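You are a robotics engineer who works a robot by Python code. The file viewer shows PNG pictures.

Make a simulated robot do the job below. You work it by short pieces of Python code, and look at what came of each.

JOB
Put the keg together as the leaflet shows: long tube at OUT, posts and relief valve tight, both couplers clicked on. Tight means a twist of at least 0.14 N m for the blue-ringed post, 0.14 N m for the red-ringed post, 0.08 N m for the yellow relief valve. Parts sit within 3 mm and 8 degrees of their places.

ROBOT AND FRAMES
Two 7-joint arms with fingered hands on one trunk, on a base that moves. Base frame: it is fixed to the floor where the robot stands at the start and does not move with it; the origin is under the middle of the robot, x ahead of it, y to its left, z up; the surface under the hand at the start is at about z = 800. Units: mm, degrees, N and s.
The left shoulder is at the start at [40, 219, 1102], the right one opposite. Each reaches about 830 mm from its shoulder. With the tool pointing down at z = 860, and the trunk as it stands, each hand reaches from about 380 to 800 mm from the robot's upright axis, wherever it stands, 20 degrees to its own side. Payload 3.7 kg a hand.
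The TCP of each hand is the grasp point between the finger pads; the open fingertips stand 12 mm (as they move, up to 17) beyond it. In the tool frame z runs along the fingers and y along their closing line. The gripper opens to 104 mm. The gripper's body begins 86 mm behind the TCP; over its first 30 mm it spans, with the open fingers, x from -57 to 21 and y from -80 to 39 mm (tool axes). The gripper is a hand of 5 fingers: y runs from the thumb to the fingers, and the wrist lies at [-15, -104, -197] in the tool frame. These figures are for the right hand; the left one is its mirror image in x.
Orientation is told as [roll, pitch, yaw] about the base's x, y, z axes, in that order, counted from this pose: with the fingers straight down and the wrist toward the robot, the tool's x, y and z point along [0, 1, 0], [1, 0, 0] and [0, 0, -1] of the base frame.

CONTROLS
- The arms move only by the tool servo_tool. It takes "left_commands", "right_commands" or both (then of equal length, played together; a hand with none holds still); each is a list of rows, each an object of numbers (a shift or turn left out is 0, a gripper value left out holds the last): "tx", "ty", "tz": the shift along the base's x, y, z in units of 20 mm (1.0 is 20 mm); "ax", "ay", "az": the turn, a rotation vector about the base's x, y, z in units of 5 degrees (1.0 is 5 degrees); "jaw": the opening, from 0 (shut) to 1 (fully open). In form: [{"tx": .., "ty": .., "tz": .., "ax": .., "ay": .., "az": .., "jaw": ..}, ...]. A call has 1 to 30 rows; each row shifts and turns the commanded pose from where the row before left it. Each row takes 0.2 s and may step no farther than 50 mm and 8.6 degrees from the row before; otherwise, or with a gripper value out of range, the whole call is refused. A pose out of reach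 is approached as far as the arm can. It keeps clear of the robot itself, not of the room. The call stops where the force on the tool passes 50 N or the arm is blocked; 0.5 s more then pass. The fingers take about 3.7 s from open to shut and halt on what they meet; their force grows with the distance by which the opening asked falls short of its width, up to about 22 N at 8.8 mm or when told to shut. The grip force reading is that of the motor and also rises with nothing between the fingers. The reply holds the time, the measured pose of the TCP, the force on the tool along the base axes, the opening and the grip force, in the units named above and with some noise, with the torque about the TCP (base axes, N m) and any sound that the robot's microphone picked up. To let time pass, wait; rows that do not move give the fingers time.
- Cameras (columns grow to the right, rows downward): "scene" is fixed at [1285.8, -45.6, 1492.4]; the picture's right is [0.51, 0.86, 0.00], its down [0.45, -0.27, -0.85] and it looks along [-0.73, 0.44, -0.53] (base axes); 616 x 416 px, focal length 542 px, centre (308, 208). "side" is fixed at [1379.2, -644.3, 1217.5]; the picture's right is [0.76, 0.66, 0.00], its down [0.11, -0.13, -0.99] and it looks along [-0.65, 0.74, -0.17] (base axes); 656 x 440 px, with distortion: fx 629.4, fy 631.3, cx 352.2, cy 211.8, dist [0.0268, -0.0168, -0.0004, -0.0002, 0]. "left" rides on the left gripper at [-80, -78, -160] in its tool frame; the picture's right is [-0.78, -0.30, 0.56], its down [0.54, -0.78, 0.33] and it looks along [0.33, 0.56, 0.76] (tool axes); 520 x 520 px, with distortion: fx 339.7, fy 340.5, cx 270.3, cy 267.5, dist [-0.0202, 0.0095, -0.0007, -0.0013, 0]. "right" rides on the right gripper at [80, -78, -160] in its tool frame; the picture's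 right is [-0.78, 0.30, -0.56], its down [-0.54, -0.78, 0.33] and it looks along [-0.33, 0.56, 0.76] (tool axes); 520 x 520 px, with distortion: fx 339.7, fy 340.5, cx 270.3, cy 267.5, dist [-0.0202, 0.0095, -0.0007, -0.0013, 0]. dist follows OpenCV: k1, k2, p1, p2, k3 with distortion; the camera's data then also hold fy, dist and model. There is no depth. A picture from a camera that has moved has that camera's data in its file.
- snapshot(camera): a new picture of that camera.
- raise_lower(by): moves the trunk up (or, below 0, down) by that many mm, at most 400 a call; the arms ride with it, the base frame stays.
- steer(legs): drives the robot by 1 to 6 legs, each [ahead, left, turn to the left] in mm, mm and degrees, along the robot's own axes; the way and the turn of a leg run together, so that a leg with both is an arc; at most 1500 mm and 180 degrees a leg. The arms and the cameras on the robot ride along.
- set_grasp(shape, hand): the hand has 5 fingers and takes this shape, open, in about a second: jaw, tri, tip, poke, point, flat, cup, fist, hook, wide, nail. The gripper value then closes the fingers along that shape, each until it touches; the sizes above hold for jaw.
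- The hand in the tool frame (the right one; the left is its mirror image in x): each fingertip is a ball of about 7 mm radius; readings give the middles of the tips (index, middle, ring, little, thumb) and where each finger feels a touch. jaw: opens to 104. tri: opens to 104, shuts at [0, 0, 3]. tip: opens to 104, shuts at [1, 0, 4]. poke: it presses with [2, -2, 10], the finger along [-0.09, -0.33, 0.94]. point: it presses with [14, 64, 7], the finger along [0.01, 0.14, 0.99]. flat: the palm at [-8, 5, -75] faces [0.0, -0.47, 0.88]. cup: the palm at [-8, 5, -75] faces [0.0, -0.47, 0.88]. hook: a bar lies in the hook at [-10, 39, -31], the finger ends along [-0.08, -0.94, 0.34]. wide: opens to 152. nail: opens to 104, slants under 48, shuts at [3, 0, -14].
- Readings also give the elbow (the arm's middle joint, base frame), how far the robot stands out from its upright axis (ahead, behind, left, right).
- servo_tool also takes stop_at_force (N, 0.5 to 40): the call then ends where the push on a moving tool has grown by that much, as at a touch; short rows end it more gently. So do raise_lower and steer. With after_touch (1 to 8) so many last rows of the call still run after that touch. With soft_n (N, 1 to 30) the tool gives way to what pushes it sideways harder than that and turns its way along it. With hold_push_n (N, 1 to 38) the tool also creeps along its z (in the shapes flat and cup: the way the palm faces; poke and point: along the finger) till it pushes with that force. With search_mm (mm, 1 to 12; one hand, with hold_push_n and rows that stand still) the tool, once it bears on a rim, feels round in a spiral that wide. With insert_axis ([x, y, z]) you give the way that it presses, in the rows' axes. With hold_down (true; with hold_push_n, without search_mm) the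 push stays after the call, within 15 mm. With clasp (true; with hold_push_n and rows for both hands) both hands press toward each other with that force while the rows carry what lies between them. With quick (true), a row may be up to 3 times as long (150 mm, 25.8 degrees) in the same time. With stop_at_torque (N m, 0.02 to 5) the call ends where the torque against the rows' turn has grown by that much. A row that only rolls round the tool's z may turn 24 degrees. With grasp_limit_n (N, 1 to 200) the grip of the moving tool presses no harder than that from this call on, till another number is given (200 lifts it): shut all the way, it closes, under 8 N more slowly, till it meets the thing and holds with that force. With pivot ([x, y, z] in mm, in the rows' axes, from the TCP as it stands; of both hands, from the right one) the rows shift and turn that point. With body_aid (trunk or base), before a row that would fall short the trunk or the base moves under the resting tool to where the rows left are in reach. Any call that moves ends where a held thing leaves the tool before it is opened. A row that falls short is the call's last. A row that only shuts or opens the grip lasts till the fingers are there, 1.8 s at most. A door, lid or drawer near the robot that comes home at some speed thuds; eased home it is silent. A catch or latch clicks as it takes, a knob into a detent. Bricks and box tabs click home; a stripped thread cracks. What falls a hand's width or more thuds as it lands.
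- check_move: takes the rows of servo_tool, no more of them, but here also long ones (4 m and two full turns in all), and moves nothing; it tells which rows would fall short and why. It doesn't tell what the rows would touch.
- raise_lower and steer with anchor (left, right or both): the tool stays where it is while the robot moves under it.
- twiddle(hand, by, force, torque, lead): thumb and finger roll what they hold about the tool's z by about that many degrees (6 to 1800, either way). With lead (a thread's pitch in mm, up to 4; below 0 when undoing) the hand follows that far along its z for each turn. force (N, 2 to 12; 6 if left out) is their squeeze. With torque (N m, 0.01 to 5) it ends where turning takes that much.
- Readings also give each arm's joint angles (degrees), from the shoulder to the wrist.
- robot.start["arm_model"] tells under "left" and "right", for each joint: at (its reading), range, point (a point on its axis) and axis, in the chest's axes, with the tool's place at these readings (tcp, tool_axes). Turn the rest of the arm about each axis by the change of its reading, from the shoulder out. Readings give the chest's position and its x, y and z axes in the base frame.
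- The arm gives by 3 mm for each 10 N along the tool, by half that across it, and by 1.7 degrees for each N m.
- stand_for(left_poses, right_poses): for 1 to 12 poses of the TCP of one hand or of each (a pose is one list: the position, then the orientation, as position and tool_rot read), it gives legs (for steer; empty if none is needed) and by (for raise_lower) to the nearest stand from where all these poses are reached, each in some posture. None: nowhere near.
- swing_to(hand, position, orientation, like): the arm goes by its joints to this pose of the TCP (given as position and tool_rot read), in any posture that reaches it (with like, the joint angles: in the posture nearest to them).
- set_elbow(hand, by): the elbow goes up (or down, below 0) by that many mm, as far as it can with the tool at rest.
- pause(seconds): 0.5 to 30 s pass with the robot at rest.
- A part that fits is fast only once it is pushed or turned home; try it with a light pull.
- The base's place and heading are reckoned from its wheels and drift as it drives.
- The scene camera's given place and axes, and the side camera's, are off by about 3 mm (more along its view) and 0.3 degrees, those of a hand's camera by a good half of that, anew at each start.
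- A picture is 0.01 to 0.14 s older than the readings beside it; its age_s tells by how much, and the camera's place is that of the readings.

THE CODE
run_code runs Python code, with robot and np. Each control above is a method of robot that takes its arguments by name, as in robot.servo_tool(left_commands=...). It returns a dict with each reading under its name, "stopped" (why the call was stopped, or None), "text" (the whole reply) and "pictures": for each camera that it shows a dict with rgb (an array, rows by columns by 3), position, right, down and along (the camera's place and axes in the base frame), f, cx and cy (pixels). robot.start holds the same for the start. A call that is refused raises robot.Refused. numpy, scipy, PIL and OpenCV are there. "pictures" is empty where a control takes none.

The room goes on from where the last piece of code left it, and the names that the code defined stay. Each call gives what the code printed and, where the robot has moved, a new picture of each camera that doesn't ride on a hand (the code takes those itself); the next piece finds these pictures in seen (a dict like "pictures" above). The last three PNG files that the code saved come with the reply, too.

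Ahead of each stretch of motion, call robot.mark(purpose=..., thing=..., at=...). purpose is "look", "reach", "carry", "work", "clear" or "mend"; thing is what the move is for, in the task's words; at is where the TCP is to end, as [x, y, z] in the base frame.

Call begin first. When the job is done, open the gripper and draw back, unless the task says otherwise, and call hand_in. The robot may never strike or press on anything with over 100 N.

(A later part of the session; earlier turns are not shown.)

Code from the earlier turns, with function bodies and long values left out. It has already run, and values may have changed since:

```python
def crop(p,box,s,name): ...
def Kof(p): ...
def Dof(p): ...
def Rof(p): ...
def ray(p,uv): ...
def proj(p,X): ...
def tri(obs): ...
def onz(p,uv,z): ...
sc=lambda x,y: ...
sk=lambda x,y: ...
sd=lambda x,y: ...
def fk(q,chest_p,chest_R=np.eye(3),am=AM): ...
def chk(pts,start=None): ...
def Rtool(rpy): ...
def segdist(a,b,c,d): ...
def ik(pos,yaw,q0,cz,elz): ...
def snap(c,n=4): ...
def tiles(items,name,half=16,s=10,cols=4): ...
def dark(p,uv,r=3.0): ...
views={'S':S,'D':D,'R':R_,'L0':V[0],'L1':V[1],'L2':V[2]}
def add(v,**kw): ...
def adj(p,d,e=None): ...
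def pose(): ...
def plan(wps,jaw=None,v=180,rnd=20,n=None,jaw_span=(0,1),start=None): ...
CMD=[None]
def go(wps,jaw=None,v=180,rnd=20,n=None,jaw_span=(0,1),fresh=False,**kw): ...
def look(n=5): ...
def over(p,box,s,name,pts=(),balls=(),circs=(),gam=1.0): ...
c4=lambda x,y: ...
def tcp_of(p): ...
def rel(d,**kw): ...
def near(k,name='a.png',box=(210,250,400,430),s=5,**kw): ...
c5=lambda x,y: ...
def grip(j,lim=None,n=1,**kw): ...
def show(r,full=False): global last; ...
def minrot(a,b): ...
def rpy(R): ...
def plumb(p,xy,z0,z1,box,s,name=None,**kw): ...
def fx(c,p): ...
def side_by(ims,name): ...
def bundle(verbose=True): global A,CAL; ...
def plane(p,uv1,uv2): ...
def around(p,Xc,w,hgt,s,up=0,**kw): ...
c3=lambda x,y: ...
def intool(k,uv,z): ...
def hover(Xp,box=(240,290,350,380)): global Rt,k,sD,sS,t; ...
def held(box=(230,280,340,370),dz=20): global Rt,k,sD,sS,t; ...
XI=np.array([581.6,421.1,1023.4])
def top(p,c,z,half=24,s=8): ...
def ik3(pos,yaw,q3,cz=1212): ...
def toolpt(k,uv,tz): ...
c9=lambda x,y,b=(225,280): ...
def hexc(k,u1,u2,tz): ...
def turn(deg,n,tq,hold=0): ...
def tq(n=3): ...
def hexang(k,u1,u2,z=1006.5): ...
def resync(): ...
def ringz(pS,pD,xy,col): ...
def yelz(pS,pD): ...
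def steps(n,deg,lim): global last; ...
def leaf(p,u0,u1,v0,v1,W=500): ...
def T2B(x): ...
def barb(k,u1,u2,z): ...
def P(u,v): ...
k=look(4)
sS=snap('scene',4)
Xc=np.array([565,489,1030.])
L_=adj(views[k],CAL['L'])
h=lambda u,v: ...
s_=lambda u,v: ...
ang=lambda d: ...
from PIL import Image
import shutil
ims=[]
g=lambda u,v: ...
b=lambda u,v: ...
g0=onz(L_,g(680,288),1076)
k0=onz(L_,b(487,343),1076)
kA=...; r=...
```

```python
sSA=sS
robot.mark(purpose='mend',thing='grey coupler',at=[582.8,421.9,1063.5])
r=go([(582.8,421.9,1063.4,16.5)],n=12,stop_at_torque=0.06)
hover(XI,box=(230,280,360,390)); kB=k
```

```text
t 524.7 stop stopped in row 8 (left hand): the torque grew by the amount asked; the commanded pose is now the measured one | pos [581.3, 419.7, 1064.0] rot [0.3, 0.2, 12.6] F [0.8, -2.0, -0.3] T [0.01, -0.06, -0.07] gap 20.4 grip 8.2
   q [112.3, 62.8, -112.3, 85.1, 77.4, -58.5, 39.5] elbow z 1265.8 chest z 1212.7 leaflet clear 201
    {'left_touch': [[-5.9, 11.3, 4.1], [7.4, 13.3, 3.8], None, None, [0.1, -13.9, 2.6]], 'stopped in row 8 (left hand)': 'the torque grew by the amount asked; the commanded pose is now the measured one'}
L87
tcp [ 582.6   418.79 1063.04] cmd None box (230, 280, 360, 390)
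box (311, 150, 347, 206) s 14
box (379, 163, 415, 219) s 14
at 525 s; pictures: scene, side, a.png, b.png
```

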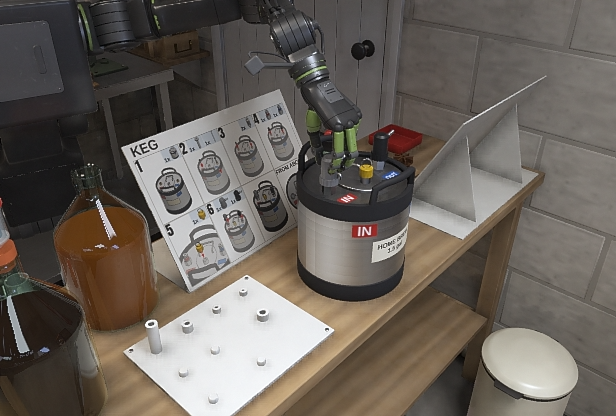

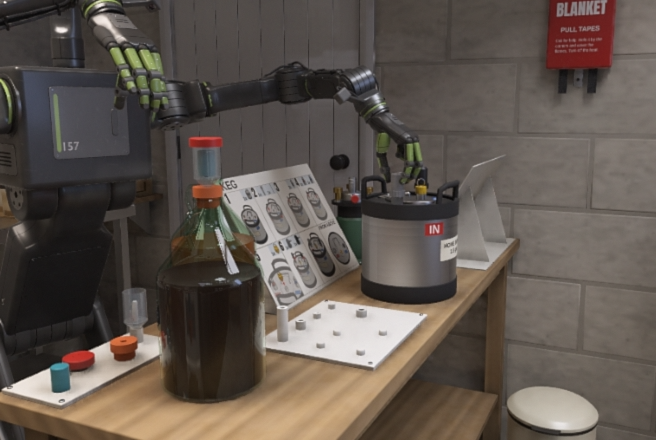

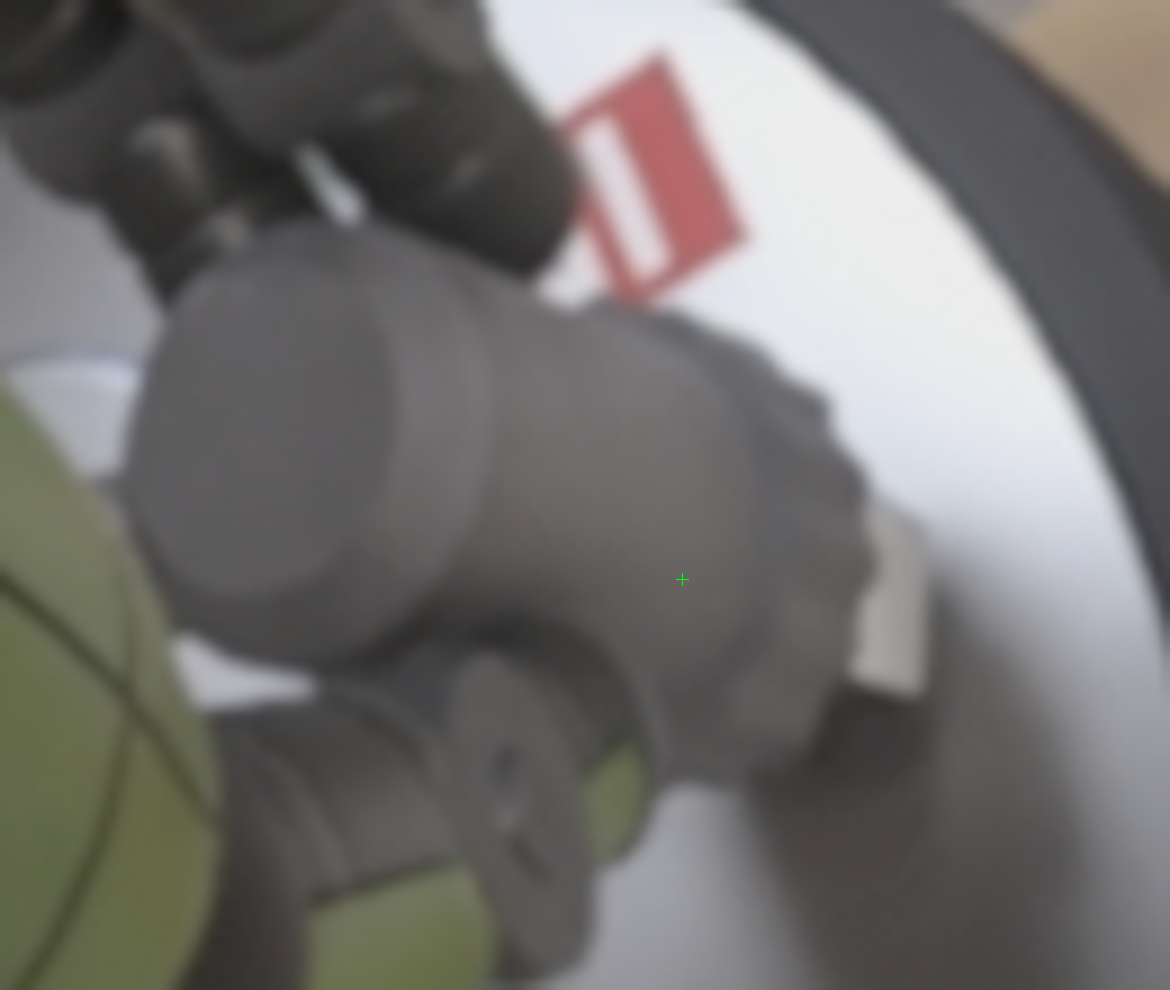

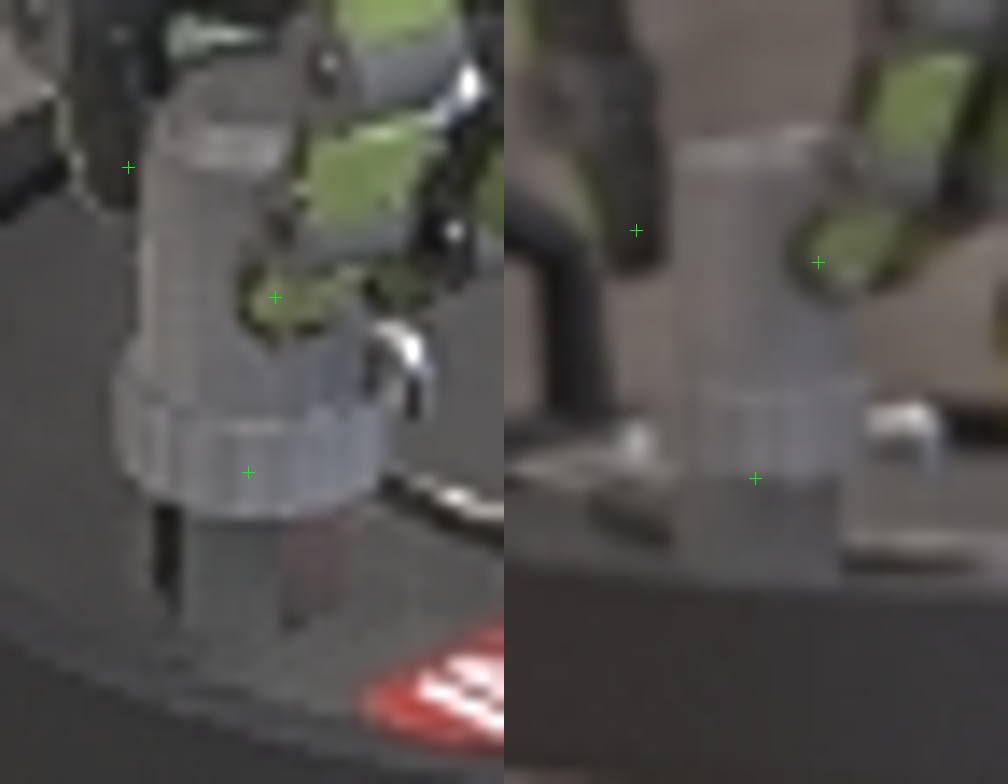

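```python
out=[]
for kk,lab,hx,kn in ((kA,[(622,66),(718,240)],[(925,677),(921,512)],[(812,380),(858,452)]),(kB,[(663,48),(748,236)],[(918,697),(926,530)],[(828,403),(863,478)])):
    c=toolpt(kk,P(265,428),-13.5)[:2]
    a=lambda p,z:round(ang(toolpt(kk,P(*p),z)[:2]-c),1)
    out.append([a(p,58) for p in lab]+[a(p,57) for p in hx]+[a(p,36) for p in kn]);print(c,out[-1])
print('change label, hex, knurl',np.round(np.diff(out,axis=0),1))
```

```text
[1.95 0.53] [np.float64(94.7), np.float64(100.9), np.float64(-128.5), np.float64(172.9), np.float64(158.5), np.float64(-179.7)]
[1.98 0.53] [np.float64(99.5), np.float64(105.9), np.float64(-121.5), np.float64(179.3), np.float64(165.7), np.float64(-173.3)]
change label, hex, knurl [[4.8 5.  7.  6.4 7.2 6.4]]
at 525 s; pictures: none, as the robot has not moved
```

```python
resync()
robot.mark(purpose='clear',thing='grey coupler',at=[575,410,1195])
r=grip(0.44,n=1)
if not r['stopped'] and 'left_touch' not in r:
    c=CMD[0]
    r=go([(c[0],c[1],1125,12.6),(575,410,1195,10)],jaw=1.0,v=110,rnd=15,jaw_span=(0.4,1))
k=look(4)
sD=snap('side',4);sS=snap('scene',4)
side_by([around(fx('S',sS),Xc,62,45,8,up=5,gam=.75,pts=[]),around(fx('D',sD),Xc,45,45,8,up=5,gam=.75,pts=[])],'b.png')
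```

```text
cmd [ 582.45  419.35 1064.32    0.      0.     12.6 ]
t 526.2 stop None | pos [581.2, 419.6, 1063.7] rot [0.3, 0.3, 12.8] F [0.5, 0.3, -0.2] T [-0.02, 0.01, -0.01] gap 46.6 grip 0.0
   q [112.2, 62.7, -112.3, 85.1, 77.3, -58.6, 39.7] elbow z 1266.8 chest z 1212.7 leaflet clear 201
    {'left_mean force': [0.24, -0.25, -0.22]}
   tips [[-8.1, 29.8, 3.6], [7.3, 29.6, 3.8], [0.6, -32.0, 2.9]]
t 528.5 stop None | pos [574.8, 411.5, 1193.9] rot [0.2, 0.0, 10.0] F [0.1, -0.4, 0.4] T [-0.02, 0.0, -0.01] gap 100.5 grip 0.1
   q [123.5, 58.5, -106.0, 78.1, 86.2, -73.4, 29.2] elbow z 1309.3 chest z 1212.4 leaflet clear 234
L88
box (293, 118, 417, 213) s 8
box (364, 140, 454, 235) s 8
at 528 s; pictures: scene, side, b.png
```

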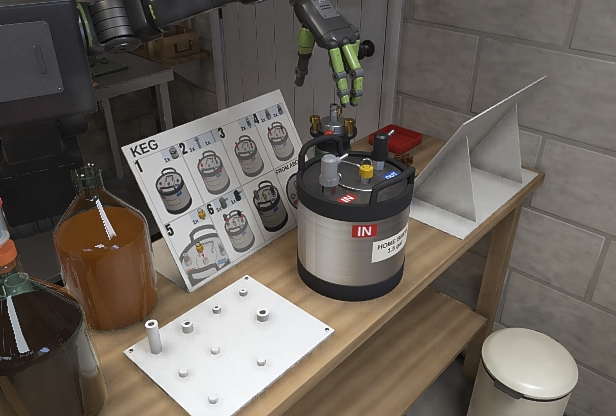

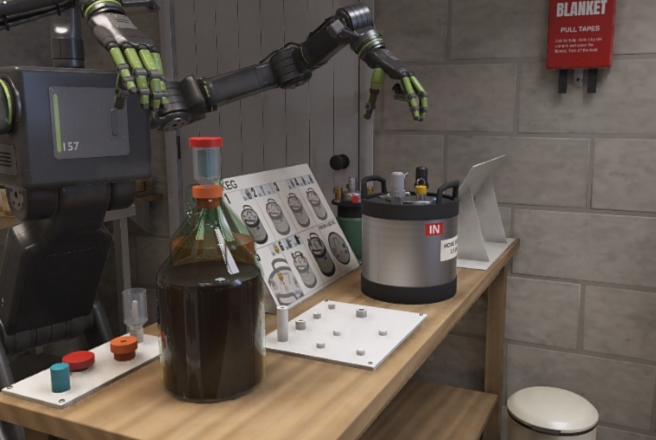

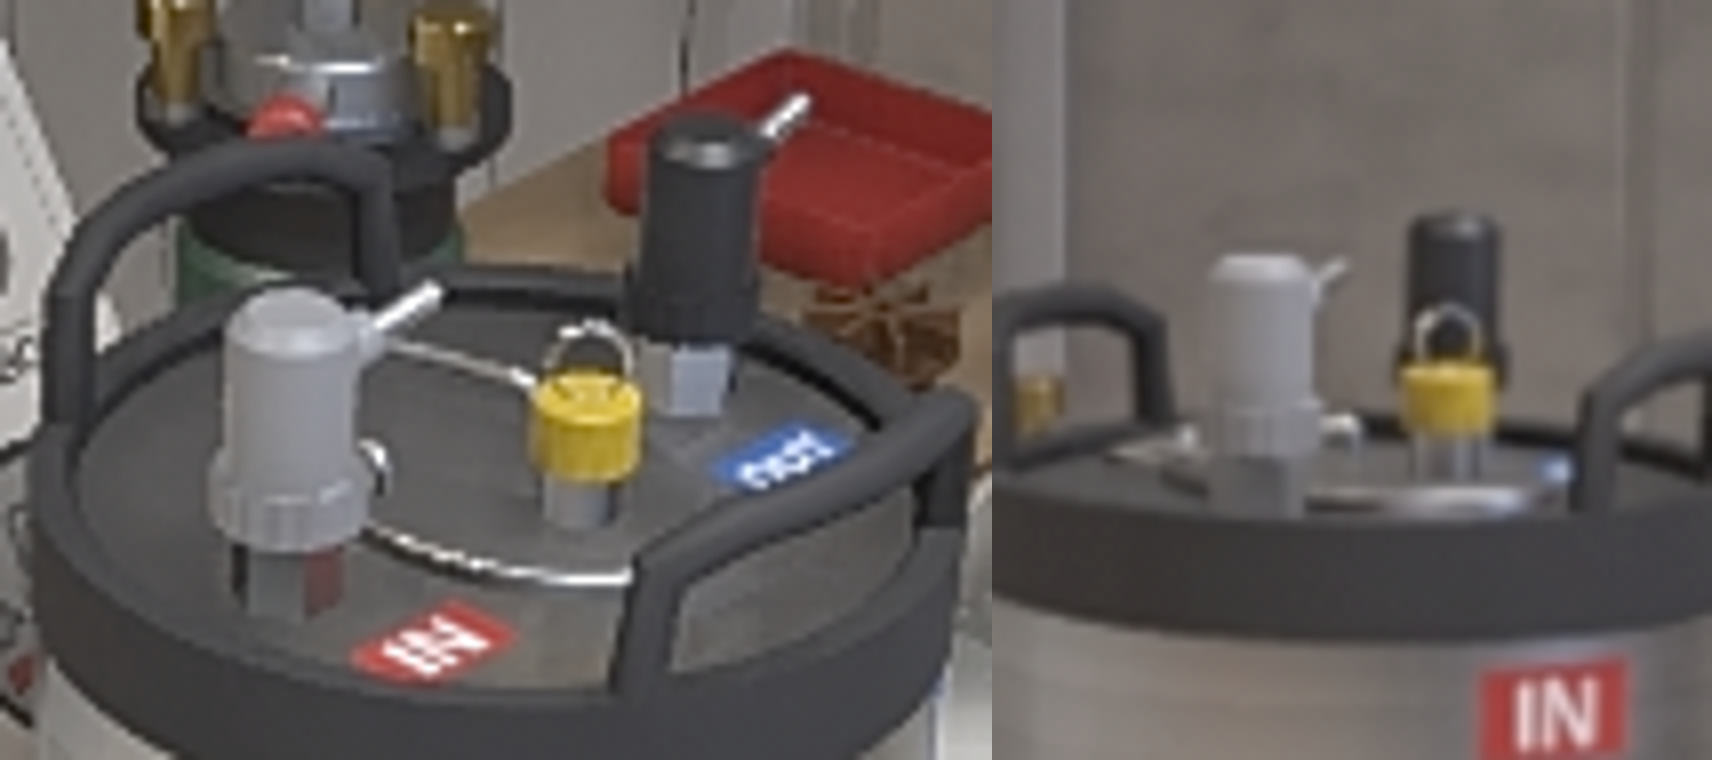

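Request:
hand_in()

```text
Handed in.
```

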